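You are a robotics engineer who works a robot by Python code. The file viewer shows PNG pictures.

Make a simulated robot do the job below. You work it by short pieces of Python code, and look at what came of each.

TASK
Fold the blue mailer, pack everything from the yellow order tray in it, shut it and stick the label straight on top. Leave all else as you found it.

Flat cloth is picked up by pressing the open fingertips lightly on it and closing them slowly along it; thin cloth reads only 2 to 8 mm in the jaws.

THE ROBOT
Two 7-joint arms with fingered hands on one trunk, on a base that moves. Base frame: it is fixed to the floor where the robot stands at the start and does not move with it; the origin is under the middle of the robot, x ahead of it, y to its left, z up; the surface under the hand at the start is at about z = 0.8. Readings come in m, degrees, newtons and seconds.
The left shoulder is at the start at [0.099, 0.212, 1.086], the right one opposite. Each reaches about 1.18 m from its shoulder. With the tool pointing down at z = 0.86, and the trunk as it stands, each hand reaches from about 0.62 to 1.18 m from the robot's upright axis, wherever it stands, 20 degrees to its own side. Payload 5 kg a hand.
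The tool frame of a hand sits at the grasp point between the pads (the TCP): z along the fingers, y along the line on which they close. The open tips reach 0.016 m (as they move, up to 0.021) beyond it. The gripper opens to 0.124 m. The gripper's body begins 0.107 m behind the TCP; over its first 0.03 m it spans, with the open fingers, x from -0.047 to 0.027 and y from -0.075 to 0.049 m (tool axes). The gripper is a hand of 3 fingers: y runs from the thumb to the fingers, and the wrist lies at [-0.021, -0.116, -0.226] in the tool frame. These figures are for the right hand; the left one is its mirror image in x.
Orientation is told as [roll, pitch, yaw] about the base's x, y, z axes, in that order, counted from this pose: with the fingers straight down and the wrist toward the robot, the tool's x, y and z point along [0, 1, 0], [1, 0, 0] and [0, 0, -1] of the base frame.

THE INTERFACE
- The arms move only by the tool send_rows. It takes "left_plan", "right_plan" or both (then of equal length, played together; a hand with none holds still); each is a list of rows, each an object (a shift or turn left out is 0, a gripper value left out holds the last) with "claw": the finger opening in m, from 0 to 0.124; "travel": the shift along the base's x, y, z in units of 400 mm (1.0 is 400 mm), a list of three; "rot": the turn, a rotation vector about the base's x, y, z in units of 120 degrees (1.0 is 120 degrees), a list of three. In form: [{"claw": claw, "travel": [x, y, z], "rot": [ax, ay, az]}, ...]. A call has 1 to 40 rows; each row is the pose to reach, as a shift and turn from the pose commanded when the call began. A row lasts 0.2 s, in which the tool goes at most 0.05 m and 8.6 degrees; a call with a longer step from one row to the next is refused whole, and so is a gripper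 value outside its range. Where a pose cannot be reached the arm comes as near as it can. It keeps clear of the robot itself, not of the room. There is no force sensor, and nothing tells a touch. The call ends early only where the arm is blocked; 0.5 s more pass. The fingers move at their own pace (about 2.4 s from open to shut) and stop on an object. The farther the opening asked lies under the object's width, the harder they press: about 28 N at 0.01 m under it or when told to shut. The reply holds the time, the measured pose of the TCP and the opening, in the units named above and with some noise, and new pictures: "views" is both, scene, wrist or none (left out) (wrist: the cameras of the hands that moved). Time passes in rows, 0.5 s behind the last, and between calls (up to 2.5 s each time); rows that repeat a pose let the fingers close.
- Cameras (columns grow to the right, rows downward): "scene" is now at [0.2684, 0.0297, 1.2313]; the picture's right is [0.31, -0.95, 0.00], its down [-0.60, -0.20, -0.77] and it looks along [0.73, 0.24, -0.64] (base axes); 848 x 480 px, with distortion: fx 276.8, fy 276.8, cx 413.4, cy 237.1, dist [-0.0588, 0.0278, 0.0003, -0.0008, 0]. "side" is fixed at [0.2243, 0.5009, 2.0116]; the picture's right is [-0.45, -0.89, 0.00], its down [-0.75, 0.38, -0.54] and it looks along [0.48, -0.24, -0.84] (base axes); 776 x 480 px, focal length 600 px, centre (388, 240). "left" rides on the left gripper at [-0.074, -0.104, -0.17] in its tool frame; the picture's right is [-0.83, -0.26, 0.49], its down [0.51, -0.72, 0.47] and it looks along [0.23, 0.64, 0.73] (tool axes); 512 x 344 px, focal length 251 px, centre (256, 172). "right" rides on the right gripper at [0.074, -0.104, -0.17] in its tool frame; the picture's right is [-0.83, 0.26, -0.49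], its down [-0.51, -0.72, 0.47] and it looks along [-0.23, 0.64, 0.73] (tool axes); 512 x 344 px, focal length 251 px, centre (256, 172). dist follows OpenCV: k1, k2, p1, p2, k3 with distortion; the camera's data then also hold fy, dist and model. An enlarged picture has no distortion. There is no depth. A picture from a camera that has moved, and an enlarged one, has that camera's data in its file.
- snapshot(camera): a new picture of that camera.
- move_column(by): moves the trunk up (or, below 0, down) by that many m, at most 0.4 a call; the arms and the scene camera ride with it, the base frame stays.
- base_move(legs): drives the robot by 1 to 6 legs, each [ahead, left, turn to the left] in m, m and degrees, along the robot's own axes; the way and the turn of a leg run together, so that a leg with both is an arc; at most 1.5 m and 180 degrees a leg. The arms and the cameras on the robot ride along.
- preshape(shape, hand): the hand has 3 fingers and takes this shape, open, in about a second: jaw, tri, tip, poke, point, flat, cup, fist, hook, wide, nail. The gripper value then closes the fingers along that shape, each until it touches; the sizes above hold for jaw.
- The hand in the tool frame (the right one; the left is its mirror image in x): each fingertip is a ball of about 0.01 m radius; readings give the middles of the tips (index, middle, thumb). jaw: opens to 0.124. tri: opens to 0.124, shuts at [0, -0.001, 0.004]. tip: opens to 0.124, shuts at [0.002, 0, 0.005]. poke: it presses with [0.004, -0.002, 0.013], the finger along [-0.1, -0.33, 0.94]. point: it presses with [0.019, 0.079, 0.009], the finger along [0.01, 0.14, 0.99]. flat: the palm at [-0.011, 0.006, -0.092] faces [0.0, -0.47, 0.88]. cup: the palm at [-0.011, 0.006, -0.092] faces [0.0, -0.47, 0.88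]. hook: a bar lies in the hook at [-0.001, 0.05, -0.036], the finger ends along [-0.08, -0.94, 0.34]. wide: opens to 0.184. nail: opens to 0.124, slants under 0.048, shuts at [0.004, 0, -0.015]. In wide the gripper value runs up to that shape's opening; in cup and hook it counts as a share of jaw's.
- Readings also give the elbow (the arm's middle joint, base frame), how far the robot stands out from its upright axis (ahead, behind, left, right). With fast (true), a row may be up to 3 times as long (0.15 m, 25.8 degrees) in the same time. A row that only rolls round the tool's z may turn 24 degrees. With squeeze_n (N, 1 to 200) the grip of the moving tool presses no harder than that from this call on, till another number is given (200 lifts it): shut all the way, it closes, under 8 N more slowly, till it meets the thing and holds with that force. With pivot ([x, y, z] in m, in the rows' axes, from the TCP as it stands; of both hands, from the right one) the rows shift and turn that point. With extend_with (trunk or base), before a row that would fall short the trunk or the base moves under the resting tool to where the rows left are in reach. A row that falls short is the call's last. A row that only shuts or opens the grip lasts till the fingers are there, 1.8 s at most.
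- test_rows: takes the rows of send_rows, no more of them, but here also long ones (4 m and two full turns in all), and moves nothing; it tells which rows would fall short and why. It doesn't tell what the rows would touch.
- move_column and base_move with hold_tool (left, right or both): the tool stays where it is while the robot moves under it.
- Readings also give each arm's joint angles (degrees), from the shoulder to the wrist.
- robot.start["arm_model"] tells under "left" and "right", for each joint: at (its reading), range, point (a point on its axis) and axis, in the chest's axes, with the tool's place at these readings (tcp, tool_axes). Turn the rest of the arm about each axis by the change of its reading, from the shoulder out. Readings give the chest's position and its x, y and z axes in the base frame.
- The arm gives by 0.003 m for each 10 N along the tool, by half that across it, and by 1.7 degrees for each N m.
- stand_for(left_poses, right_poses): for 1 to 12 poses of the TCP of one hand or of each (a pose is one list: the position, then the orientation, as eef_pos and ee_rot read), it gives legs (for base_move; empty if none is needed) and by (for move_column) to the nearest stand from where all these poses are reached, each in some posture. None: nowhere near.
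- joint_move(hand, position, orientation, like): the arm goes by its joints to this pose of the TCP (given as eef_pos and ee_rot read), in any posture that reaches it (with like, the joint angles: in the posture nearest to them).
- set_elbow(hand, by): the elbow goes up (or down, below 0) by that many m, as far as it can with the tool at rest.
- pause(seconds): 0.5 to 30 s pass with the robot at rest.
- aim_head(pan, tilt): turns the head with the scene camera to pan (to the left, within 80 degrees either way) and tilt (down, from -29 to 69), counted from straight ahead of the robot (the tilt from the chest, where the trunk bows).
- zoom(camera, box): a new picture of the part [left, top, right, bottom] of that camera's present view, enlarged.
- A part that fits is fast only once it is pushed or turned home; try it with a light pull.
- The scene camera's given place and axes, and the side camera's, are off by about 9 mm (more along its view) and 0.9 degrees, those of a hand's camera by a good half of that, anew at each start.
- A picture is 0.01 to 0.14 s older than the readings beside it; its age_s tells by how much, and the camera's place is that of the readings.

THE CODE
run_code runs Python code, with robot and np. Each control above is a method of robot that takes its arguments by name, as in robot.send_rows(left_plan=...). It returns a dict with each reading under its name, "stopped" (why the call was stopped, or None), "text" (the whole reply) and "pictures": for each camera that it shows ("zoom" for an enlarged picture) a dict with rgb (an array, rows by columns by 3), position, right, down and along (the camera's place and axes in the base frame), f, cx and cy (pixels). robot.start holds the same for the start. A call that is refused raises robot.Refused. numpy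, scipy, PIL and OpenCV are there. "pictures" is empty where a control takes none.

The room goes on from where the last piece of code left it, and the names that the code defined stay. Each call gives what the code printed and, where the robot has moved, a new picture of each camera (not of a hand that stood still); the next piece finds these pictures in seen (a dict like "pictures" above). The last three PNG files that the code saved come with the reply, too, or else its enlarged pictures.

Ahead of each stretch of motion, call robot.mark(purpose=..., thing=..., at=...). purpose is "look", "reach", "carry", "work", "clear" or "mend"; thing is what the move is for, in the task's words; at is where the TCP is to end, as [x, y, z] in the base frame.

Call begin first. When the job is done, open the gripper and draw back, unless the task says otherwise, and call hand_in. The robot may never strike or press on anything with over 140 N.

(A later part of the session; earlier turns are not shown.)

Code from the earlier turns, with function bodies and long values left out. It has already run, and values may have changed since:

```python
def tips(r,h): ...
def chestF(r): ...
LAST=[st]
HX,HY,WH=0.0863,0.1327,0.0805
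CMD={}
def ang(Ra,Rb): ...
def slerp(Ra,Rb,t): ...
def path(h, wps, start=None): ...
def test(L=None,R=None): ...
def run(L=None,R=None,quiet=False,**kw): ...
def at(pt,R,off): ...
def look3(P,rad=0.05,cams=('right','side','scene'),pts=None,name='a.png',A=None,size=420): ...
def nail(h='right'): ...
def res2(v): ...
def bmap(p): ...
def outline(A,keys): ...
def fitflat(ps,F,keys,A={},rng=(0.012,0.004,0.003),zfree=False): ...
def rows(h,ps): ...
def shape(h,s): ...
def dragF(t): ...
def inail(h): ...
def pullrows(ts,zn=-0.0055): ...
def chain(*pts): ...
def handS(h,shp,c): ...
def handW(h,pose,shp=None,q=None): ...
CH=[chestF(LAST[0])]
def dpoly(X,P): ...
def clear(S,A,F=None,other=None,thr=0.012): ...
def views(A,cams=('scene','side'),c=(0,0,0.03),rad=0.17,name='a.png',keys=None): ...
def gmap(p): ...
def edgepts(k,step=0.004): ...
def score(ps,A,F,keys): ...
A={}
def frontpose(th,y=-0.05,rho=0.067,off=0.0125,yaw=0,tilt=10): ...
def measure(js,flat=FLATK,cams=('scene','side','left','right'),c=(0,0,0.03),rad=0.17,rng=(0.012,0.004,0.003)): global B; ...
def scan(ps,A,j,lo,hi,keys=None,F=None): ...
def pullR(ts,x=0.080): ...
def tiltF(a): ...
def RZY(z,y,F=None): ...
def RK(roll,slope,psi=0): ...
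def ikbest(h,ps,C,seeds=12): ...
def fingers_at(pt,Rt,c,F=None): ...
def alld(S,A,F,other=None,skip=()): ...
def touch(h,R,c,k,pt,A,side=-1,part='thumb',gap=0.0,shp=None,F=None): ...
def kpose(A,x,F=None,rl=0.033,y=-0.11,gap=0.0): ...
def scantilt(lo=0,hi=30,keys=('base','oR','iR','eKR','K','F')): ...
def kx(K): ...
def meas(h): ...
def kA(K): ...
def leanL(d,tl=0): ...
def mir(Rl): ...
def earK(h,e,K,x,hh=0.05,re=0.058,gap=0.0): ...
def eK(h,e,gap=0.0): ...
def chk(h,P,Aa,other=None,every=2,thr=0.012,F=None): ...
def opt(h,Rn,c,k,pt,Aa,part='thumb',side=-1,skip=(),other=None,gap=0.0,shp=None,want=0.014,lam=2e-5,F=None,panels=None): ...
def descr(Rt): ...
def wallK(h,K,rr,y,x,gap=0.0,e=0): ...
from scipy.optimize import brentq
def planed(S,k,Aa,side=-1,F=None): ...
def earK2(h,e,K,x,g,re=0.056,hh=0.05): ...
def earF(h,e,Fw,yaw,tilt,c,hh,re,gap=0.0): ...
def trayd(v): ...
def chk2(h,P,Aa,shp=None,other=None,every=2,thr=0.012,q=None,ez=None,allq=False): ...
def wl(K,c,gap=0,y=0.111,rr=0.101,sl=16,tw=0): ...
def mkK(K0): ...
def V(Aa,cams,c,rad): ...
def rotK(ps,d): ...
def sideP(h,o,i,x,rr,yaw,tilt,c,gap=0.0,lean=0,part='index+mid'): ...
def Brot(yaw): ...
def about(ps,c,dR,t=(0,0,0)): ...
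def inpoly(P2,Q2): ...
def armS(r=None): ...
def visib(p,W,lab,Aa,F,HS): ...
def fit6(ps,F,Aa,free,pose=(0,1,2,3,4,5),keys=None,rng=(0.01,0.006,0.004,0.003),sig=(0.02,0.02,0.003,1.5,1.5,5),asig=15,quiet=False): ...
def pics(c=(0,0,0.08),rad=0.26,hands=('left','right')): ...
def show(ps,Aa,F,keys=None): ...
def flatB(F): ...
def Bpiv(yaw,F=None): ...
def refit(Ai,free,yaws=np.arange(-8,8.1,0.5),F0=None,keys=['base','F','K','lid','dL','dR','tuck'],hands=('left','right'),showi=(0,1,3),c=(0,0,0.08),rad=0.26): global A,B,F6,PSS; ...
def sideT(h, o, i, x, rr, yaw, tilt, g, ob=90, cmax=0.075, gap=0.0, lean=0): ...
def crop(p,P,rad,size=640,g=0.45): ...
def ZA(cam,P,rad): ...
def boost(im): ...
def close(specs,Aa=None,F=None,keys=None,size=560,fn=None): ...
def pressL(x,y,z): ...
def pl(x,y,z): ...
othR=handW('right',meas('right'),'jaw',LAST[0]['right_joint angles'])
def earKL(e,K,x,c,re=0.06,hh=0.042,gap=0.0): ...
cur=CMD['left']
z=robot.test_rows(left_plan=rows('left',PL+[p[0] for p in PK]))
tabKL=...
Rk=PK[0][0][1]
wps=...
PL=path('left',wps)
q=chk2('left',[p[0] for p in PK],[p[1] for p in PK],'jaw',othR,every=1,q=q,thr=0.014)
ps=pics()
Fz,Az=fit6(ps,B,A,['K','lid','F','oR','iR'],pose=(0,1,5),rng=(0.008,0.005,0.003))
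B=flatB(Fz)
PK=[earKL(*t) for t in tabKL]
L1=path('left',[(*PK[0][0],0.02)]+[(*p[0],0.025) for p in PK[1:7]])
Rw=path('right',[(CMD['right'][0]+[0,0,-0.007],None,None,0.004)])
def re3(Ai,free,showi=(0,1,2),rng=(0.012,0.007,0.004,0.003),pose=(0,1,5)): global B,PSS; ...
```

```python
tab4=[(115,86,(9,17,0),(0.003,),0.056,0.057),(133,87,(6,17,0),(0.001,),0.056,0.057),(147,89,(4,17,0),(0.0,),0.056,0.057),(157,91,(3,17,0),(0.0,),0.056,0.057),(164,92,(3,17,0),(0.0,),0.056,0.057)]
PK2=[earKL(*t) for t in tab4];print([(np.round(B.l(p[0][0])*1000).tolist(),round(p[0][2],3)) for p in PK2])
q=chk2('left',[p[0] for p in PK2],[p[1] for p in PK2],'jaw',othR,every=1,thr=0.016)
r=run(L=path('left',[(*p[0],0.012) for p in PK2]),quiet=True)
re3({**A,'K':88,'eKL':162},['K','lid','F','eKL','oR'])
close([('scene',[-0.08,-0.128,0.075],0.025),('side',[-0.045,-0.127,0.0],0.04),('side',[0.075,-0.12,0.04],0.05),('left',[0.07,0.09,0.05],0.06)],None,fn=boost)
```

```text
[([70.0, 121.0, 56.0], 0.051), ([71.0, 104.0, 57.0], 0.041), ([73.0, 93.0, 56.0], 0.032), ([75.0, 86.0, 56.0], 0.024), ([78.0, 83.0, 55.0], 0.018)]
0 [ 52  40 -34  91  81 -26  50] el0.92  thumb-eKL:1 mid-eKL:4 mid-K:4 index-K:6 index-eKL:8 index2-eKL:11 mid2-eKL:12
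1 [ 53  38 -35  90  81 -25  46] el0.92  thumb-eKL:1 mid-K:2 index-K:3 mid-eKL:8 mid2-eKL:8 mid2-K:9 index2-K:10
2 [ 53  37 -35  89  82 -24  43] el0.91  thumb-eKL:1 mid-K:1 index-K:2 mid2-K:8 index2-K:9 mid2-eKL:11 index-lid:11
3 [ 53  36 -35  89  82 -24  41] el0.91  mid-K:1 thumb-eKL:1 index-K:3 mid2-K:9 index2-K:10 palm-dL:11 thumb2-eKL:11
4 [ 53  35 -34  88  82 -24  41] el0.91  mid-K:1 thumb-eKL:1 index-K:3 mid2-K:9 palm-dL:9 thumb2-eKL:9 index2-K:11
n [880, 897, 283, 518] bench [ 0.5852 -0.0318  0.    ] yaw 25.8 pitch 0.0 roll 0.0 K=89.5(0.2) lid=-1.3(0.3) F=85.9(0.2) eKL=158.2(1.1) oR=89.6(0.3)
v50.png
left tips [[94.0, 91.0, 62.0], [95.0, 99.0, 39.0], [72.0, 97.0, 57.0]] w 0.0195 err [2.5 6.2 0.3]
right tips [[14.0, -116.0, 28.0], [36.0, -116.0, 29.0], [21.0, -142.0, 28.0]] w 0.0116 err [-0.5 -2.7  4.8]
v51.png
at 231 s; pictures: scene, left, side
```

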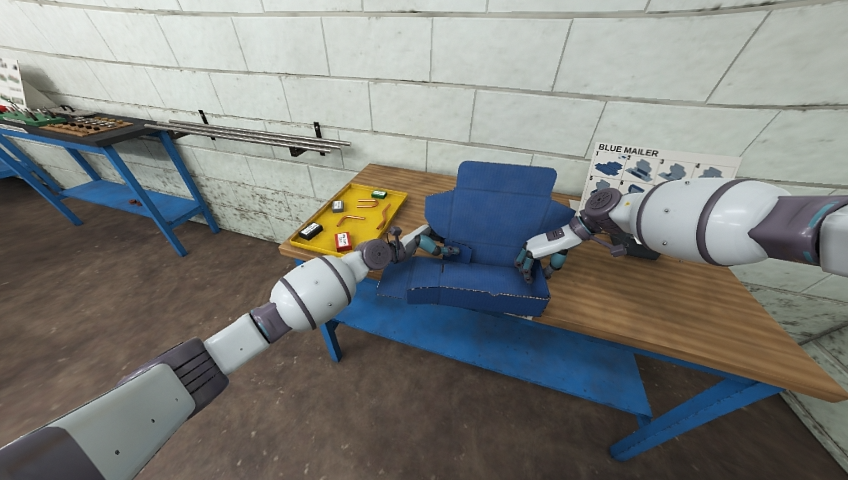

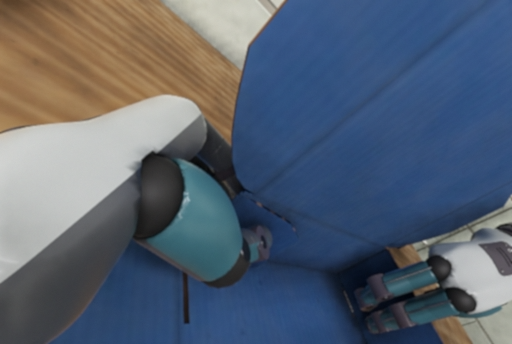

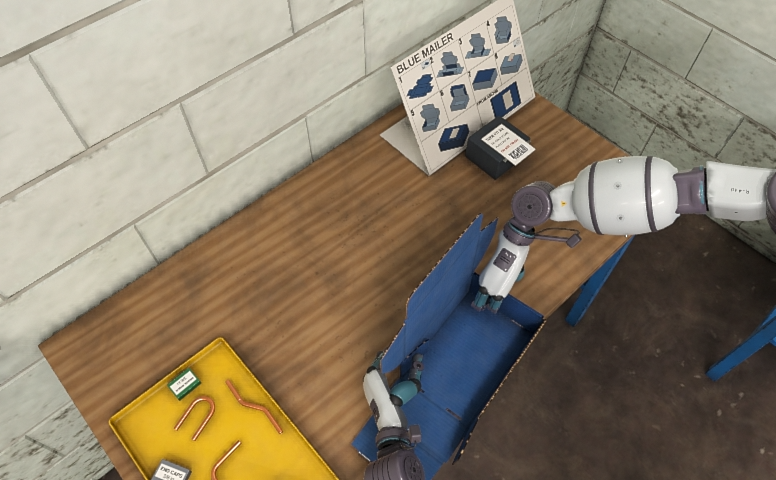

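View /workdir/runs/start0/v51.png

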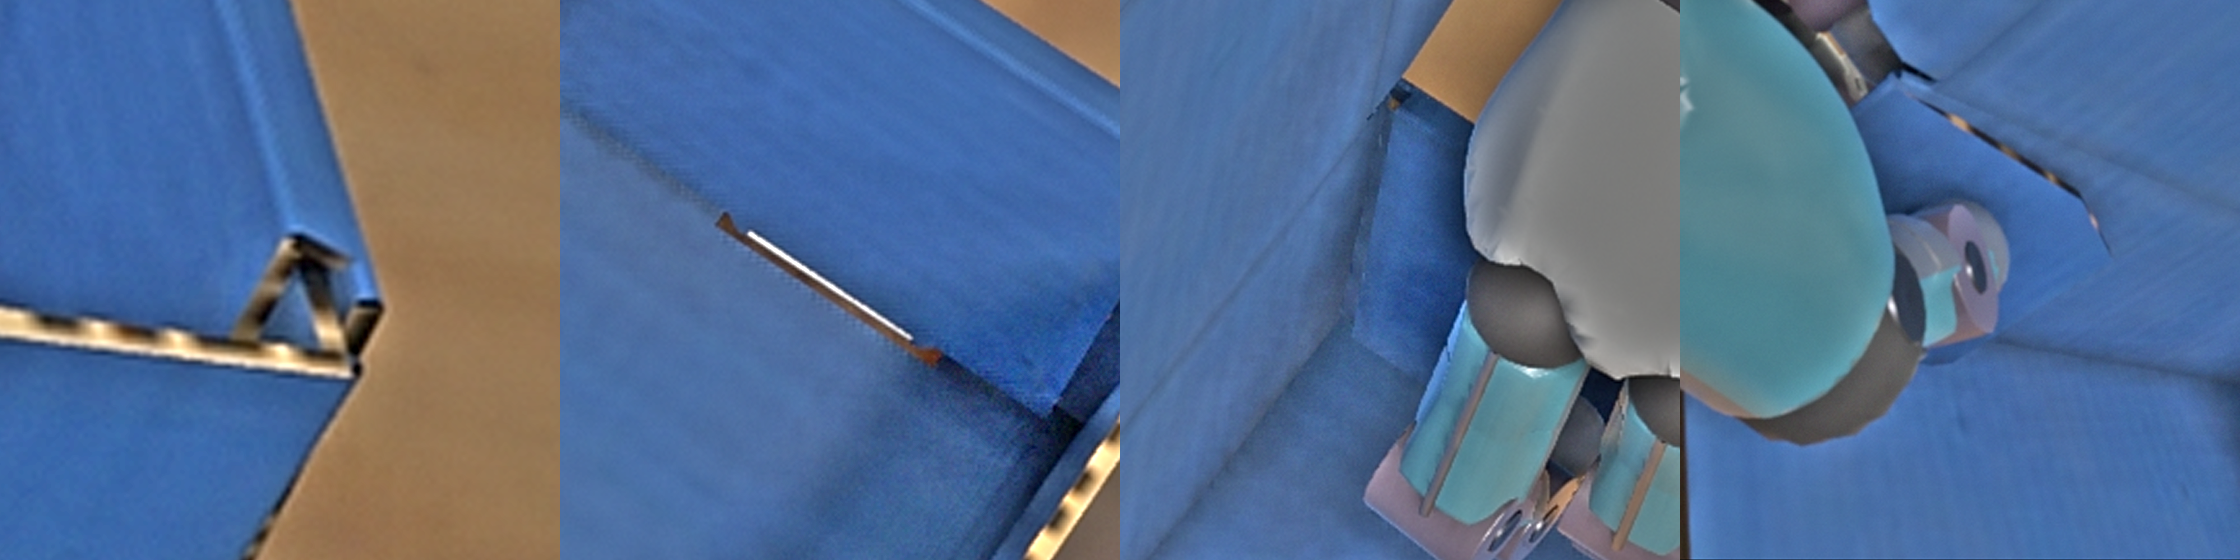

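```python
print(np.round(np.array(LAST[0]['left_fingertips'])*1000,1))
m=meas('left');Bold=B
rel=[earKL(*t) for t in [(150,89,(4,17,0),0.034,0.05,0.057,0.002),(128,89,(6,17,0),0.052,0.052,0.057,0.002),(105,89,(9,18,0),0.062,0.055,0.057,0.002),(88,89,(10,20,0),0.062,0.056,0.058,0.008)]]
RelL=path('left',[(m[0]+B.d([0.001,0.002,0]),m[1],0.03,0.01)]+[(*p[0],0.02) for p in rel])
A.update(eKL=92,K=89)
tabFL=[(-9,86,10,25,0.06,0.04,0.068,0.008),(-2,88,10,25,0.06,0.04,0.068,0),(10,90,10,24,0.06,0.04,0.067,0),(24,90,10,22,0.06,0.041,0.066,0),(39,90,9,19,0.06,0.042,0.064,0),(54,90,8,16,0.06,0.043,0.062,0),(69,90,6,14,0.062,0.044,0.06,0),(84,89,4,12,0.065,0.045,0.06,0),(99,88,2,11,None,0.048,0.06,0),(114,88,0,11,None,0.05,0.06,0),(128,88,0,11,None,0.052,0.06,0),(140,89,0,11,None,0.053,0.06,0),(151,90,0,11,None,0.054,0.06,0),(161,91,0,11,None,0.054,0.06,0),(167,92,0,11,None,0.054,0.06,0)]
PFL=[earF('left',*t) for t in tabFL];R1=rel[-1][0][1];R2=PFL[0][0][1];print(np.round(B.l(rel[-1][0][0])*1000),np.round(B.l(PFL[0][0][0])*1000),ang(R1,R2))
wps=[(B.w([0.055,0.215,0.085]),slerp(R1,R2,0.12),0.06,0.04),(B.w([-0.01,0.25,0.125]),slerp(R1,R2,0.4),0.06,0.045),(B.w([-0.11,0.25,0.12]),slerp(R1,R2,0.75),0.06,0.045),(PFL[0][0][0]+B.d([-0.012,0.015,0.03]),R2,0.06,0.04),(PFL[0][0][0]+B.d([-0.004,0,0]),R2,0.06,0.03)]
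PL=path('left',wps,start=rel[-1][0]);print(len(RelL),len(PL))
q=chk2('left',[p[0] for p in rel],[p[1] for p in rel],'jaw',None,every=1,thr=0.005);print('--')
q=chk2('left',PL,A,'jaw',othR,every=1,q=q);print('--')
q=chk2('left',[p[0] for p in PFL],[p[1] for p in PFL],'jaw',othR,every=1,q=q,thr=0.006)
z=robot.test_rows(left_plan=rows('left',RelL+PL+[p[0] for p in PFL][::2]));print(z['text'][:200])
```

```text
[[-8.8 13.9  2.9]
 [16.  15.8  2.9]
 [-0.7 -8.3 -0.9]]
[ 72. 157.  53.] [-155.  208.   24.] 75.82812764261392
7 14
0 [ 54  37 -35  88  82 -24  43] el0.91  thumb-eKL:3
1 [ 53  38 -35  89  82 -25  45] el0.92  thumb-eKL:3
2 [ 52  40 -34  90  80 -27  50] el0.93  thumb-eKL:3
3 [ 52  42 -34  91  80 -28  50] el0.94  
--
13 [ 34  50 -42 136 -13 -68  65] el0.93  mid-eFL:7 mid2-eFL:8
--
0 [ 34  50 -41 135 -12 -68  65] el0.93  mid-eFL:4 mid2-eFL:5
1 [ 35  50 -40 134 -10 -67  64] el0.94  index-eFL:1 mid-eFL:1 mid2-eFL:3 index2-eFL:3
2 [ 37  50 -40 132  -7 -67  63] el0.94  index-eFL:1 index2-eFL:4 mid-eFL:5
3 [ 40  49 -40 130  -3 -68  61] el0.94  index-eFL:1 index2-eFL:3
4 [ 44  47 -41 128   1 -71  58] el0.93  index-eFL:1 index2-eFL:1
5 [ 47  44 -41 126   5 -75  57] el0.93  index2-eFL:1 index-eFL:1
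6 [ 50  41 -42 125   6 -80  57] el0.92  index2-eFL:1 index-eFL:1
7 [ 52  38 -43 123   6 -84  57] el0.91  index2-eFL:0 index-eFL:1
8 [ 55  36 -45 121   6 -88  58] el0.91  index-eFL:1 index2-eFL:1
9 [ 56  33 -46 121   4 -91  60] el0.91  index-eFL:1 thumb-eFL:2 thumb-F:2 index2-eFL:2 thumb2-eFL:3 thumb2-F:4
10 [ 57  32 -48 120   4 -92  61] el0.91  index-eFL:1 thumb-F:2 index2-eFL:3 thumb2-F:4
11 [ 58  31 -49 120   3 -93  61] el0.91  index-eFL:1 thumb-F:2 index2-eFL:4 thumb2-F:6
12 [ 59  30 -50 120   3 -93  62] el0.91  index-eFL:1 thumb-F:2 index2-eFL:4
13 [ 59  30 -51 120   3 -94  63] el0.91  index-eFL:1 thumb-F:2 index2-eFL:4
14 [ 60  30 -51 120   3 -94  63] el0.91  index-eFL:1 thumb-F:2 index2-eFL:4
every row is in reach
left fingertips at the last pose, as now bent (base frame): [[0.482, 0.168, 0.854], [0.472, 0.191, 0.854], [0.457, 0.165, 0.853]]
at 231 s; pictures: scene, side
```

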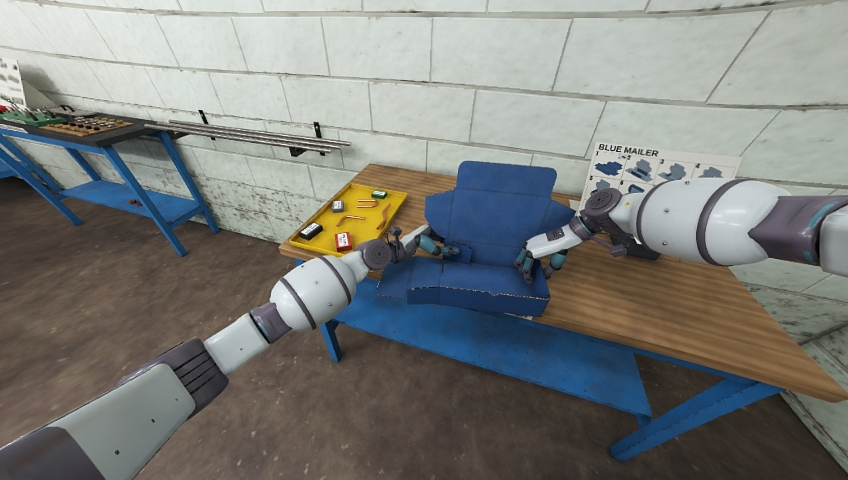

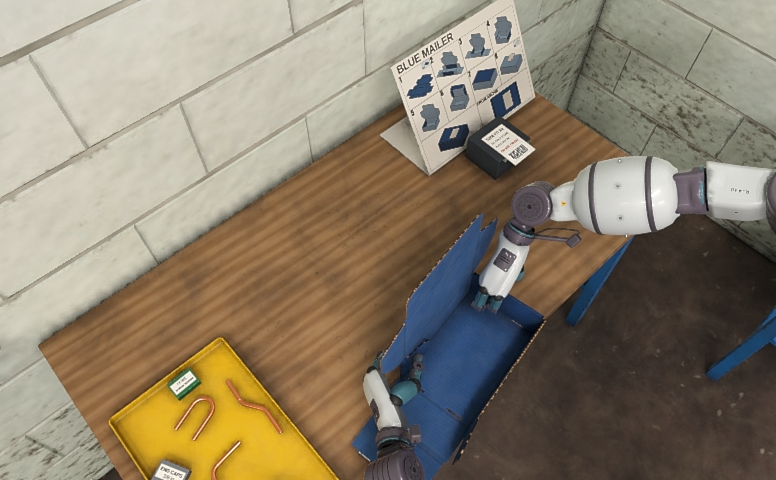

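```python
r=run(R=[[CMD['right'][0]+[0,0,-0.002],CMD['right'][1],0.0]],squeeze_n=35,quiet=True)
robot.mark(purpose='clear',thing='left back ear of the mailer',at=list(map(float,rel[-1][0][0])))
r=run(L=RelL,quiet=True)
robot.mark(purpose='reach',thing='left front ear of the mailer',at=list(map(float,PFL[0][0][0])))
r=run(L=PL[:-1],quiet=True)
re3({**A,'K':88,'eKL':95},['K','lid','F','eKL','eFL','oR'])
close([('scene',[-0.08,-0.128,0.075],0.025),('side',[-0.045,-0.127,0.0],0.04),('side',[0.075,-0.12,0.04],0.05)],None,fn=boost)
```

```text
n [823, 1027, 313, 501] bench [ 0.5807 -0.0264  0.    ] yaw 28.1 pitch 0.0 roll 0.0 K=86.7(0.2) lid=-0.2(0.3) F=83.3(0.2) eKL=91.1(0.3) eFL=-9.1(0.5) oR=86.9(0.3)
v52.png
left tips [[-113.0, 209.0, 68.0], [-112.0, 228.0, 65.0], [-185.0, 227.0, 29.0]] w 0.0629 err [-1.2  3.9 11.6]
right tips [[10.0, -121.0, 30.0], [35.0, -121.0, 33.0], [18.0, -144.0, 32.0]] w 0.0077 err [-1.9  0.4  9.5]
v53.png
at 237 s; pictures: scene, right, left, side, v53.png
```

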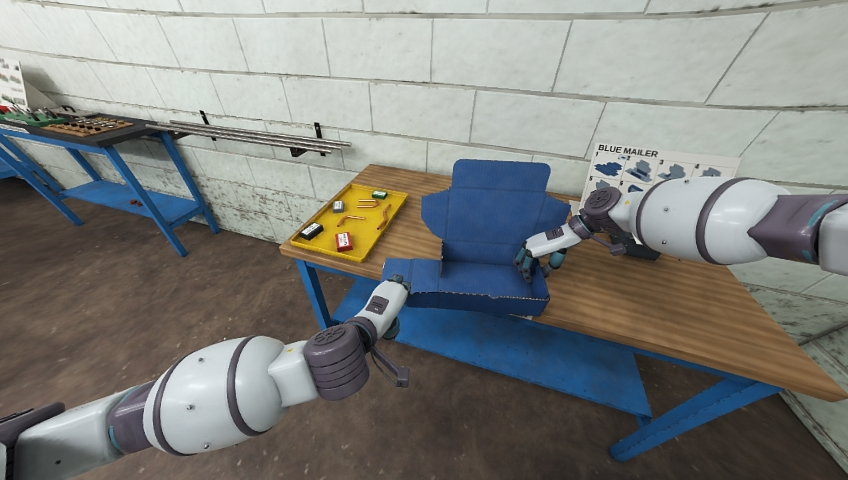

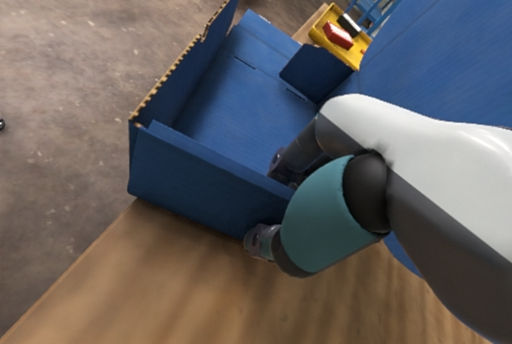

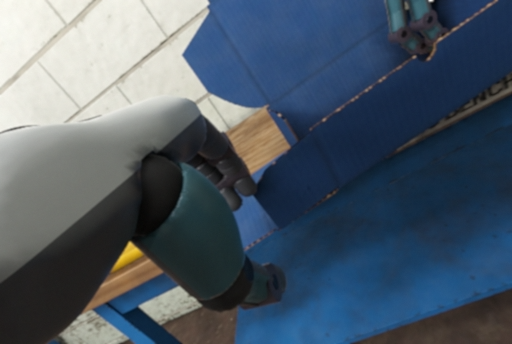

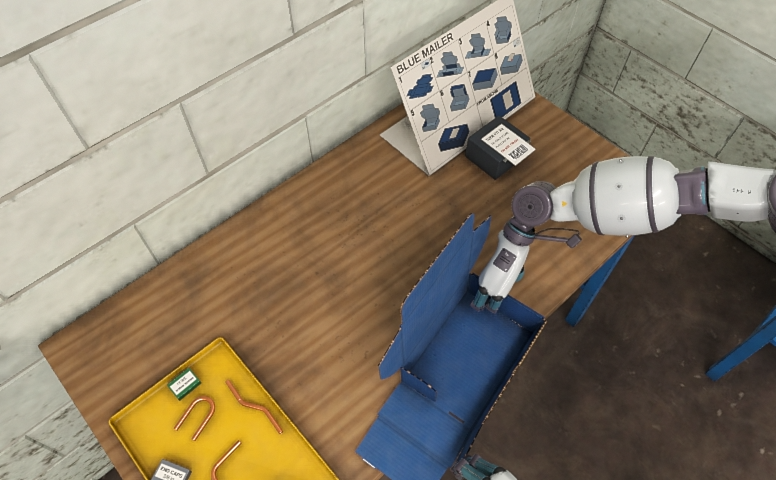

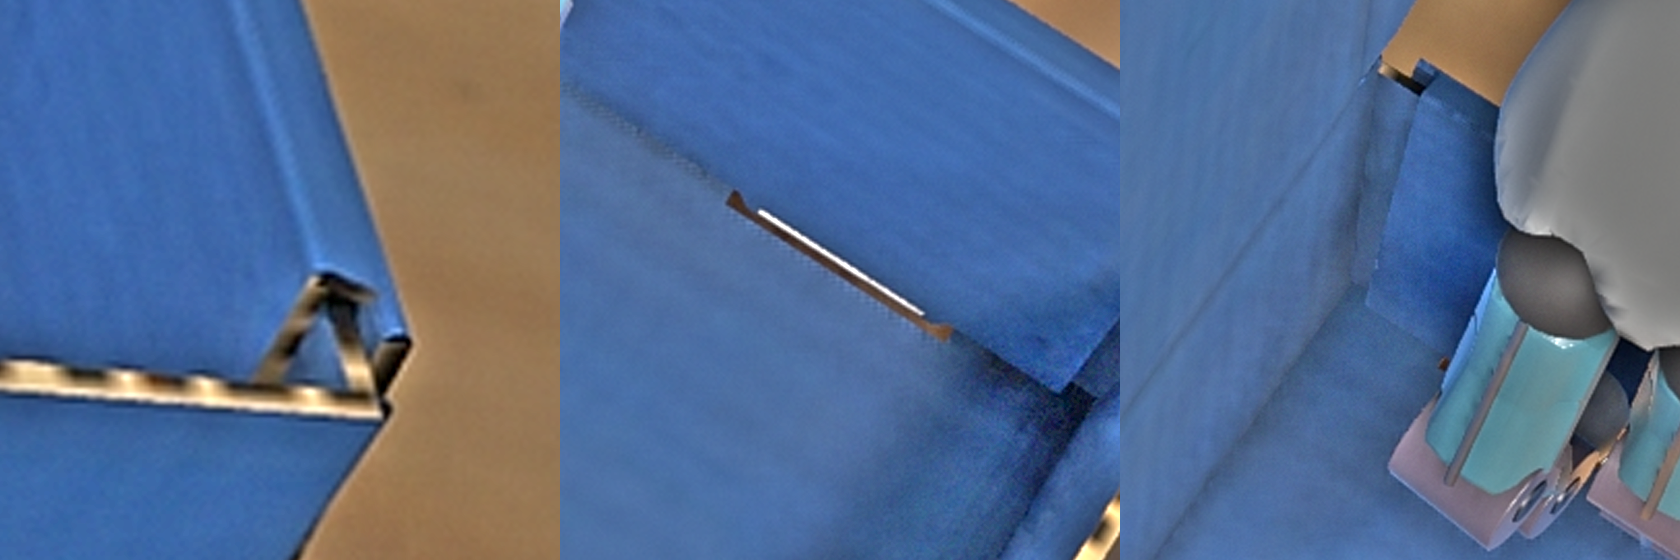

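View /workdir/runs/start0/v52.png

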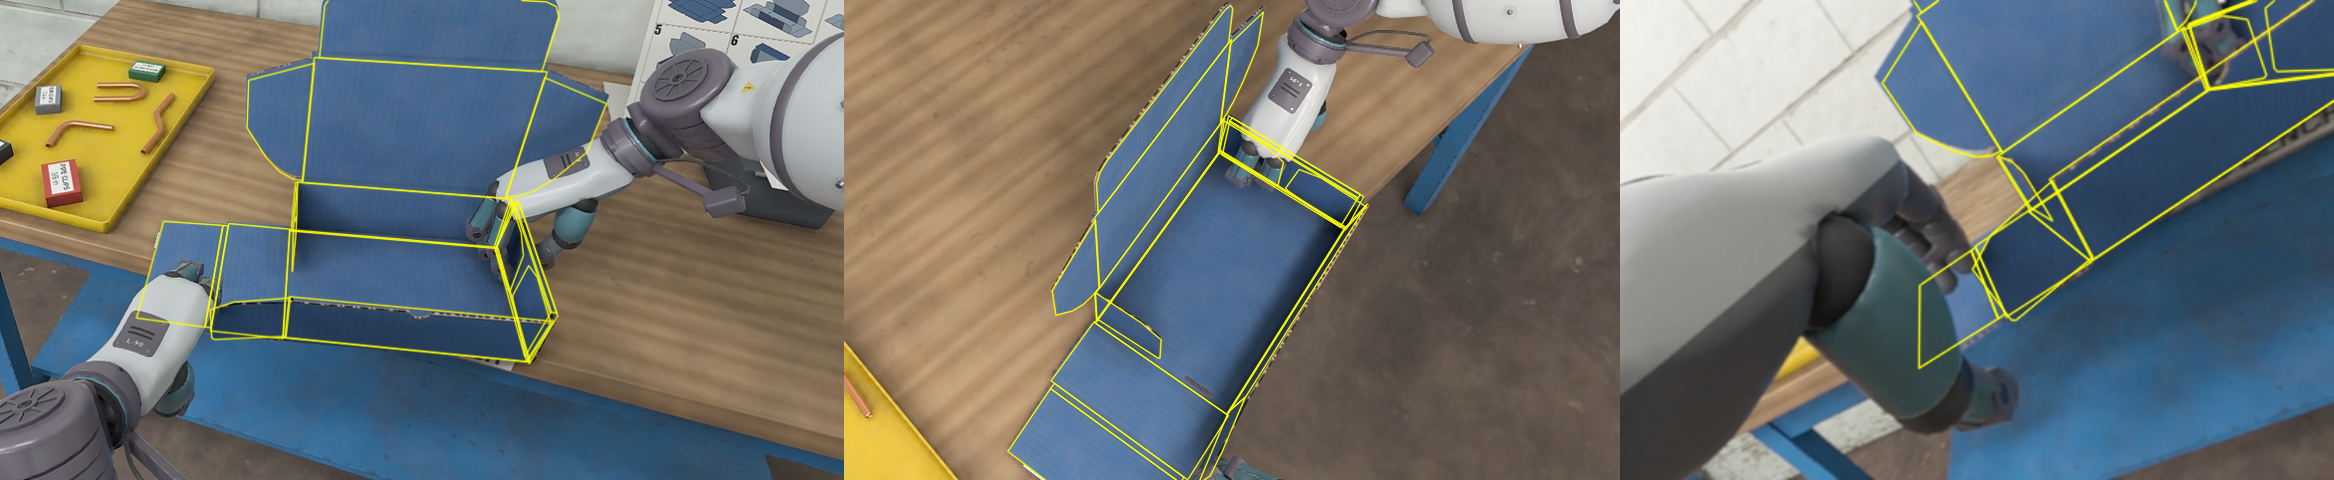

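View /workdir/runs/start0/v53.png

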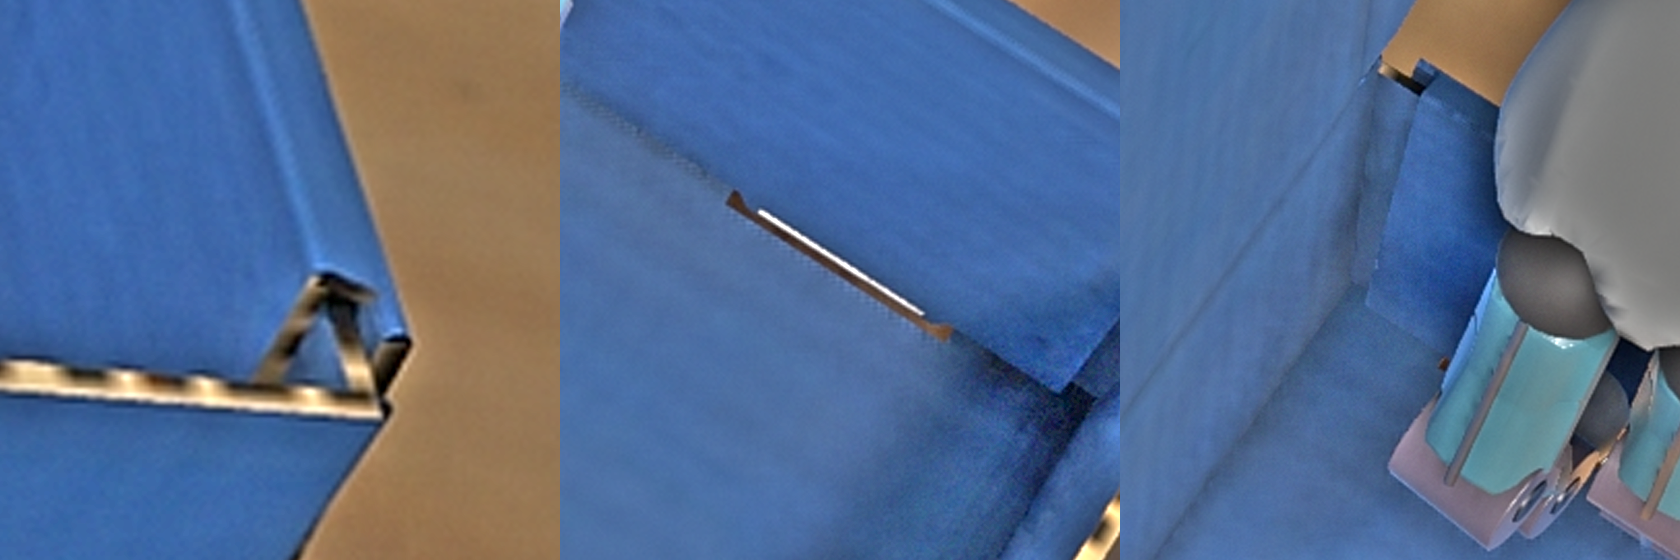

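```python
m=meas('left')
robot.mark(purpose='mend',thing='left front ear of the mailer',at=list(map(float,m[0]+B.d([-0.018,0.004,0.004]))))
r=run(L=path('left',[(m[0]+B.d([-0.004,0.003,0.006]),None,None,0.02),(m[0]+B.d([-0.02,0.003,0.002]),None,None,0.02)]),quiet=True)
re3({**A,'K':86,'F':86},['K','lid','F','eKL','eFL','oR'])
close([('scene',[-0.08,-0.128,0.075],0.025),('side',[-0.045,-0.127,0.0],0.04),('side',[0.075,-0.12,0.04],0.05)],None,fn=boost)
```

```text
n [946, 1077, 362, 553] bench [ 0.5802 -0.0269  0.    ] yaw 27.9 pitch 0.0 roll 0.0 K=84.0(0.2) lid=-0.1(0.3) F=86.5(0.2) eKL=90.5(0.3) eFL=-9.5(0.5) oR=88.2(0.3)
v54.png
left tips [[-137.0, 207.0, 64.0], [-131.0, 230.0, 64.0], [-206.0, 231.0, 31.0]] w 0.0592 err [-0.2  0.7 -1. ]
right tips [[12.0, -119.0, 27.0], [36.0, -119.0, 28.0], [21.0, -143.0, 28.0]] w 0.0086 err [-0.6  0.8  5.5]
v55.png
at 239 s; pictures: scene, right, left, side, v55.png
```

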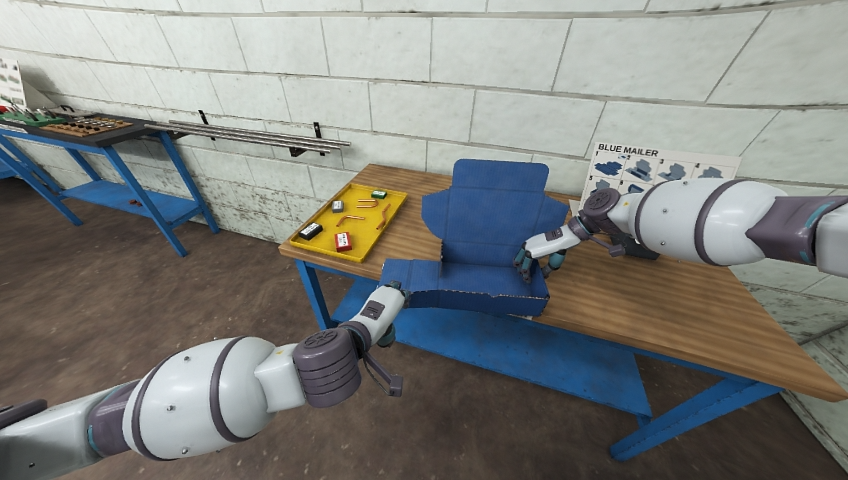

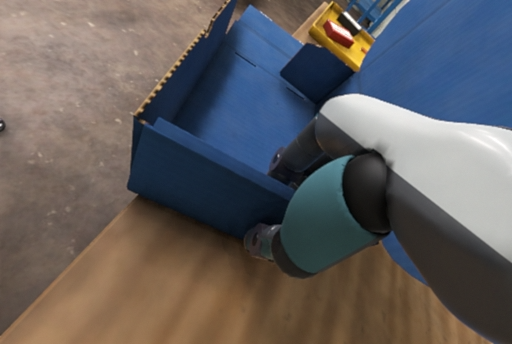

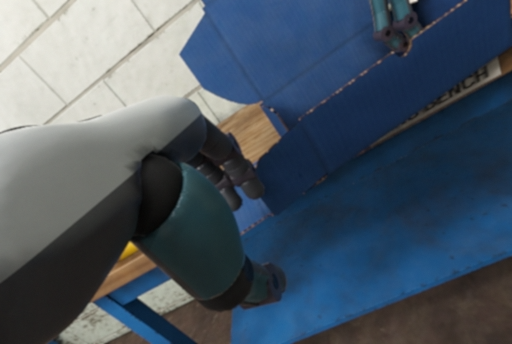

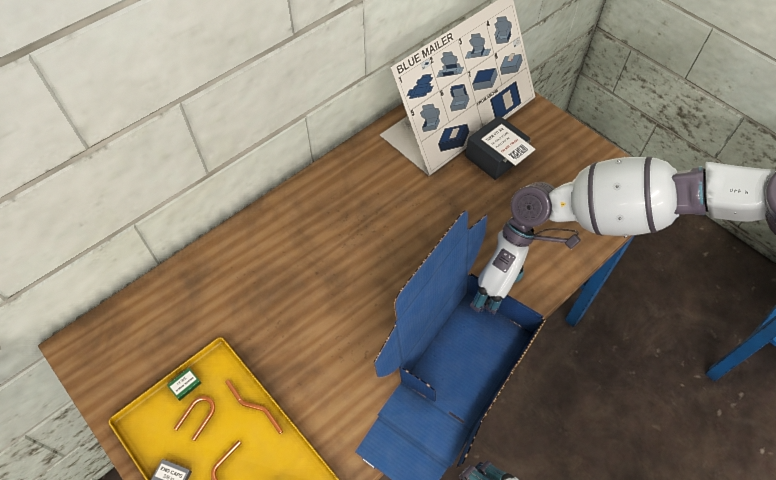

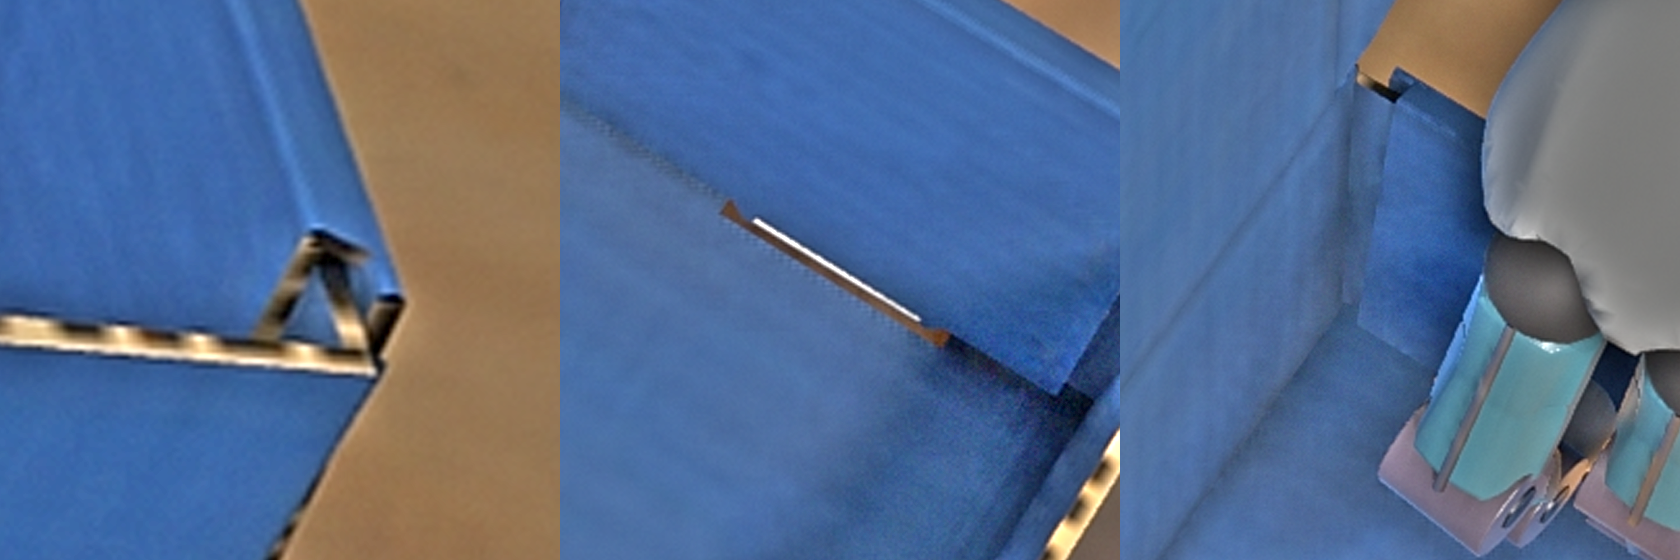

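```python
p_=np.r_[CMD['right'][0][:2],meas('right')[0][2]+0.001]
robot.mark(purpose='work',thing='right inner wall of the mailer',at=list(map(float,p_)))
r=run(R=[[p_,CMD['right'][1],0.0],[p_+B.d([0,0.002,0]),CMD['right'][1],0.012],[p_+B.d([0,0.002,0]),CMD['right'][1],0.02]],squeeze_n=14,quiet=True)
re3({**A},['K','lid','F','oR'])
close([('scene',[-0.08,-0.128,0.075],0.025),('side',[-0.045,-0.127,0.0],0.04),('side',[0.075,-0.12,0.04],0.05)],None,fn=boost)
```

```text
n [929, 1063, 368, 553] bench [ 0.5812 -0.0277  0.    ] yaw 27.8 pitch 0.0 roll 0.0 K=84.0(0.2) lid=-0.4(0.3) F=86.1(0.2) oR=87.4(0.3)
v56.png
left tips [[-138.0, 207.0, 64.0], [-131.0, 230.0, 65.0], [-207.0, 231.0, 32.0]] w 0.0592 err [ 0.7 -0.2 -0.3]
right tips [[13.0, -105.0, 26.0], [35.0, -105.0, 26.0], [18.0, -146.0, 27.0]] w 0.0219 err [-1.2  1.7 -0.9]
v57.png
at 241 s; pictures: scene, right, side, v57.png
```

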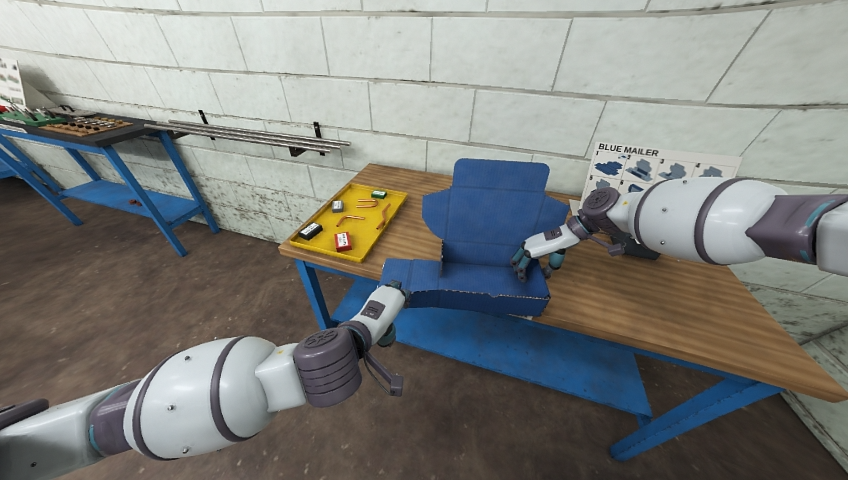

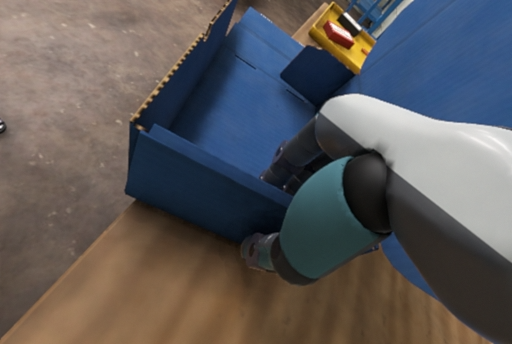

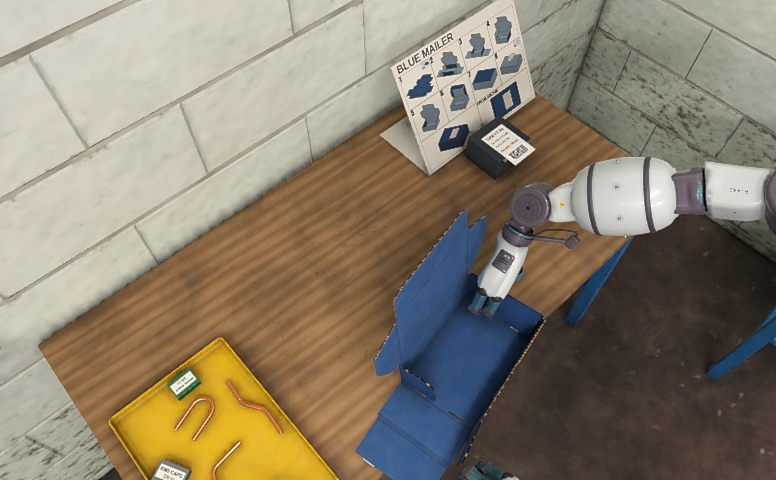

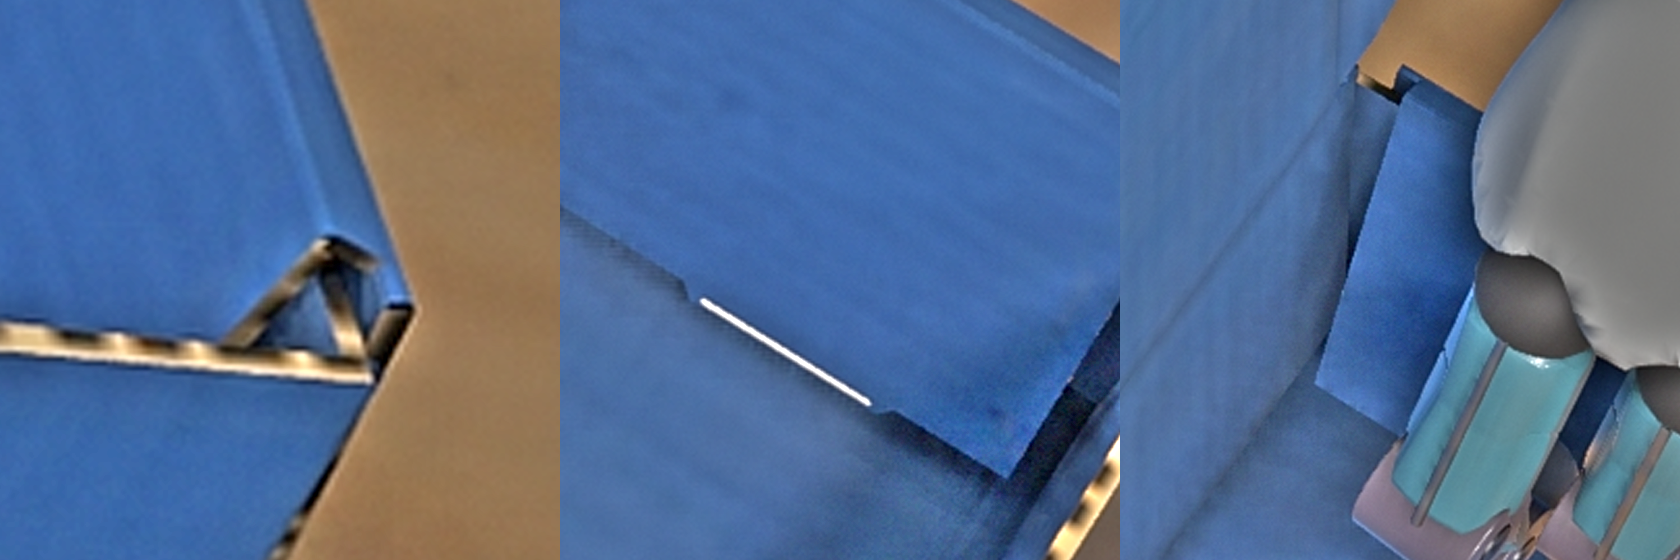

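```python
robot.mark(purpose='work',thing='left front ear of the mailer',at=list(map(float,B.w([-0.088,0.08,0.05]))))
r=run(R=[[p_,CMD['right'][1],0.012],[p_,CMD['right'][1],0.0],[p_+[0,0,-0.005],CMD['right'][1],0.0]],squeeze_n=22,quiet=True)
re3({**A},['K','lid','F','oR','eFL'])
tabFL=[(-9.5,86,10,25,0.06,0.04,0.066,0.008),(-2,87,10,25,0.06,0.04,0.066,0),(10,88,10,24,0.06,0.04,0.066,0),(24,88,10,22,0.06,0.041,0.066,0),(39,88,9,19,0.06,0.042,0.064,0),(54,88,8,16,0.06,0.043,0.062,0),(69,88,6,14,0.062,0.044,0.06,0),(84,87,4,12,0.065,0.045,0.06,0),(99,86,2,11,None,0.046,0.06,0),(114,86,0,11,None,0.047,0.06,0),(128,86,0,11,None,0.048,0.06,0),(140,86,0,11,None,0.048,0.06,0),(151,86,0,11,None,0.048,0.06,0),(160,86,0,11,None,0.048,0.06,0),(167,86,0,11,None,0.048,0.06,0)]
PFL=[earF('left',*t) for t in tabFL]
r=run(L=path('left',[(*PFL[0][0],0.02)]+[(*p[0],0.04) for p in PFL[1:8]]),quiet=True)
re3({**A,'eFL':84},['K','lid','F','oR','eFL'])
```

```text
n [941, 1066, 367, 493] bench [ 0.5784 -0.0224  0.    ] yaw 27.6 pitch 0.0 roll 0.0 K=84.1(0.2) lid=-0.4(0.3) F=86.2(0.2) oR=84.0(0.3) eFL=-9.3(0.5)
v58.png
left tips [[-137.0, 201.0, 64.0], [-131.0, 224.0, 65.0], [-206.0, 225.0, 32.0]] w 0.0592 err [ 0.2 -0.2 -0.3]
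right tips [[14.0, -120.0, 25.0], [38.0, -119.0, 26.0], [20.0, -144.0, 27.0]] w 0.0145 err [-1.7  1.3  1.9]
n [709, 988, 371, 444] bench [ 0.5875 -0.0195  0.    ] yaw 24.4 pitch 0.0 roll 0.0 K=84.6(0.2) lid=-0.7(0.3) F=85.7(0.2) oR=84.2(0.3) eFL=80.4(0.9)
v59.png
left tips [[-48.0, 144.0, 44.0], [-49.0, 167.0, 44.0], [-133.0, 153.0, 28.0]] w 0.0648 err [-0.8 -0.5 -2.4]
right tips [[14.0, -120.0, 26.0], [36.0, -119.0, 26.0], [20.0, -144.0, 28.0]] w 0.0124 err [0.2 1.  2.9]
at 244 s; pictures: scene, right, left, side
```

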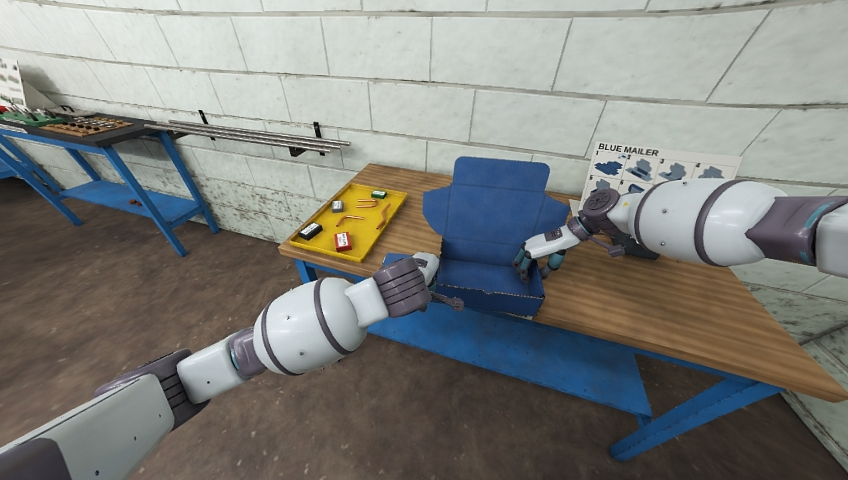

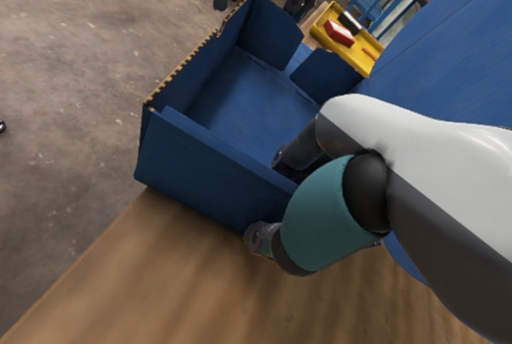

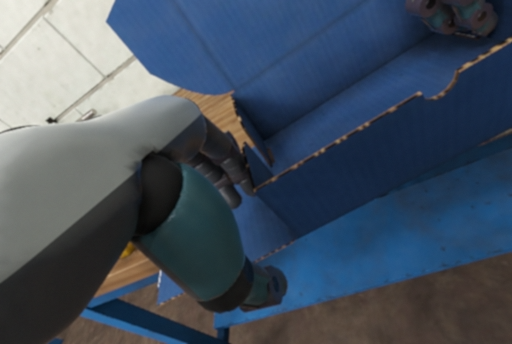

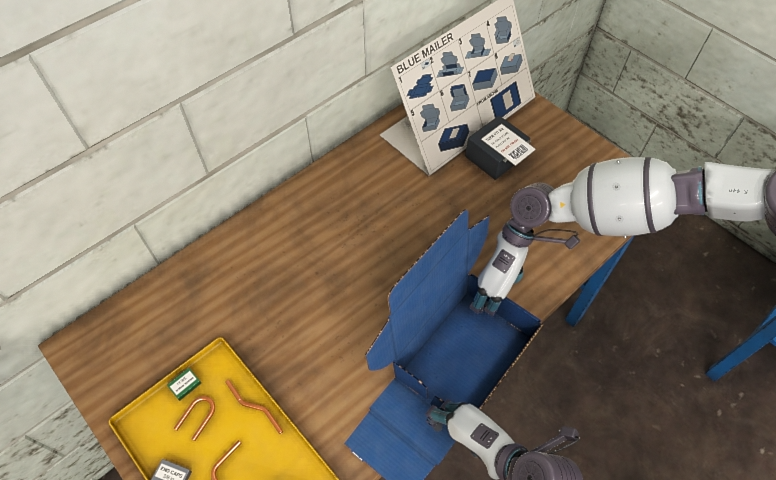

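View /workdir/runs/start0/v59.png

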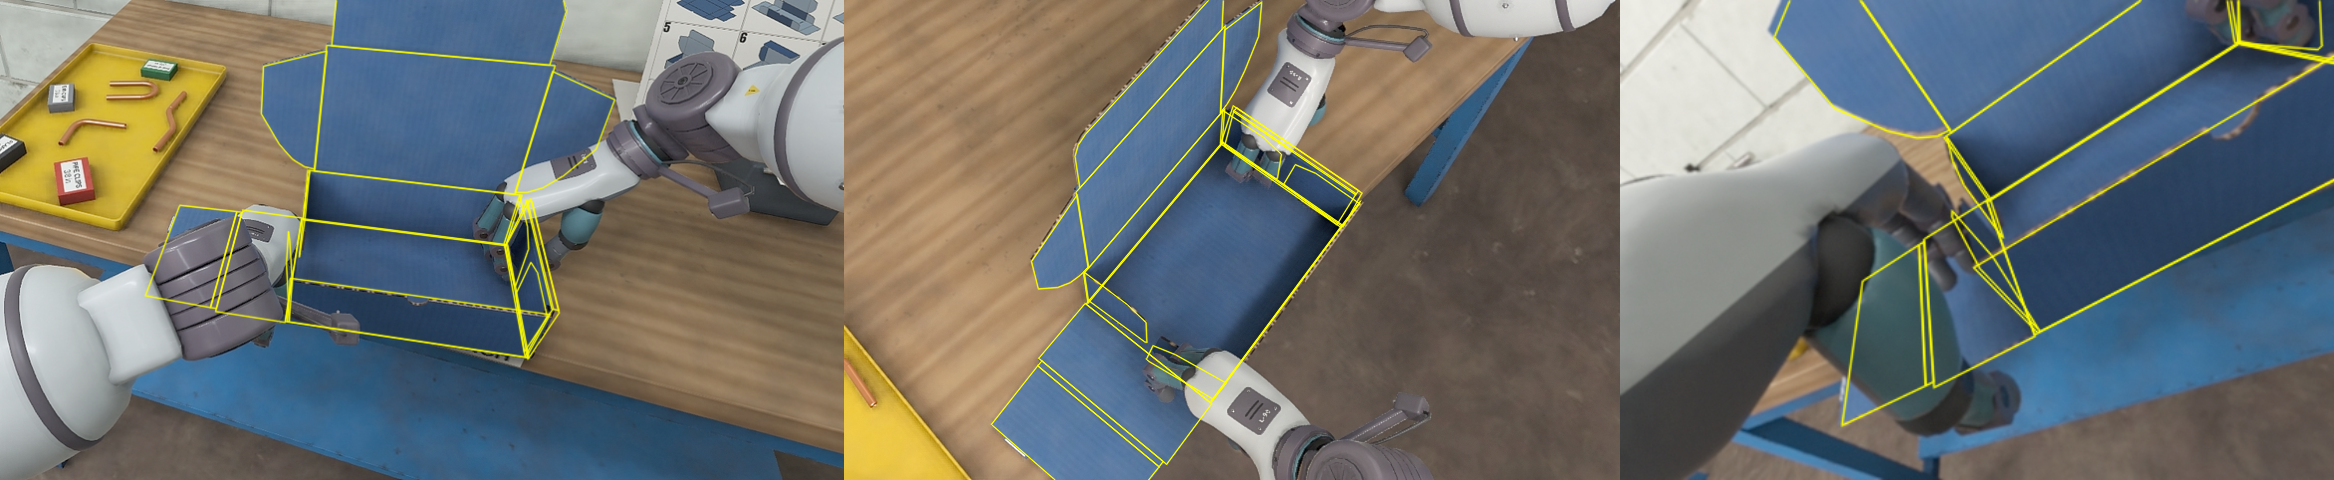

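```python
A.update(oR=89,iR=181)
PFL=[earF('left',*t) for t in tabFL];print([round(p[0][2],3) for p in PFL[8:]])
r=run(L=path('left',[(*p[0],0.04) for p in PFL[8:]]),quiet=False)
re3({**A,'eFL':165},['K','lid','F','eFL'])
close([('side',[-0.075,0.08,0.06],0.06),('left',[-0.08,0.08,0.06],0.06),('right',[-0.08,0.08,0.06],0.07)],A,keys=['eFL'],fn=boost)
```

```text
[0.054, 0.052, 0.046, 0.039, 0.031, 0.023, 0.016]
t 245.8
  left box [-83.3  84.   49. ] err [ 1.   2.3 -0.5] 0.2deg w 0.0407 q [ 56.  30. -46. 121.   2. -92.  58.] el [-0.    0.41  0.89]
     tips [[-51.2, 75.7, 49.7], [-63.7, 99.0, 48.5], [-116.5, 83.6, 40.4]] tool [[-8.4, 31.6, 5.4], [14.9, 19.2, 4.2], [-0.3, -34.3, 2.2]]
  right box [  20.7 -134.3   29.4] err [-0.2  0.9  2.8] 0.2deg w 0.0123 q [ 119.   29. -123.   66.  -31.   54.   92.] el [ 0.42 -0.34  1.25]
     tips [[13.3, -120.4, 25.6], [36.0, -119.0, 26.1], [20.6, -144.4, 26.5]] tool [[7.6, 13.8, 3.8], [-15.1, 15.5, 3.3], [0.0, -10.1, 2.9]]
n [611, 1019, 310, 470] bench [ 0.5922 -0.02    0.    ] yaw 23.0 pitch 0.0 roll 0.0 K=85.1(0.3) lid=-1.4(0.4) F=84.7(0.2) eFL=171.6(0.4)
v60.png
left tips [[-58.0, 76.0, 50.0], [-71.0, 99.0, 49.0], [-123.0, 82.0, 40.0]] w 0.0407 err [ 0.9  2.3 -0.5]
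right tips [[12.0, -119.0, 26.0], [34.0, -117.0, 26.0], [19.0, -143.0, 26.0]] w 0.0123 err [-0.2  0.9  2.8]
v61.png
at 246 s; pictures: scene, left, side, v61.png
```

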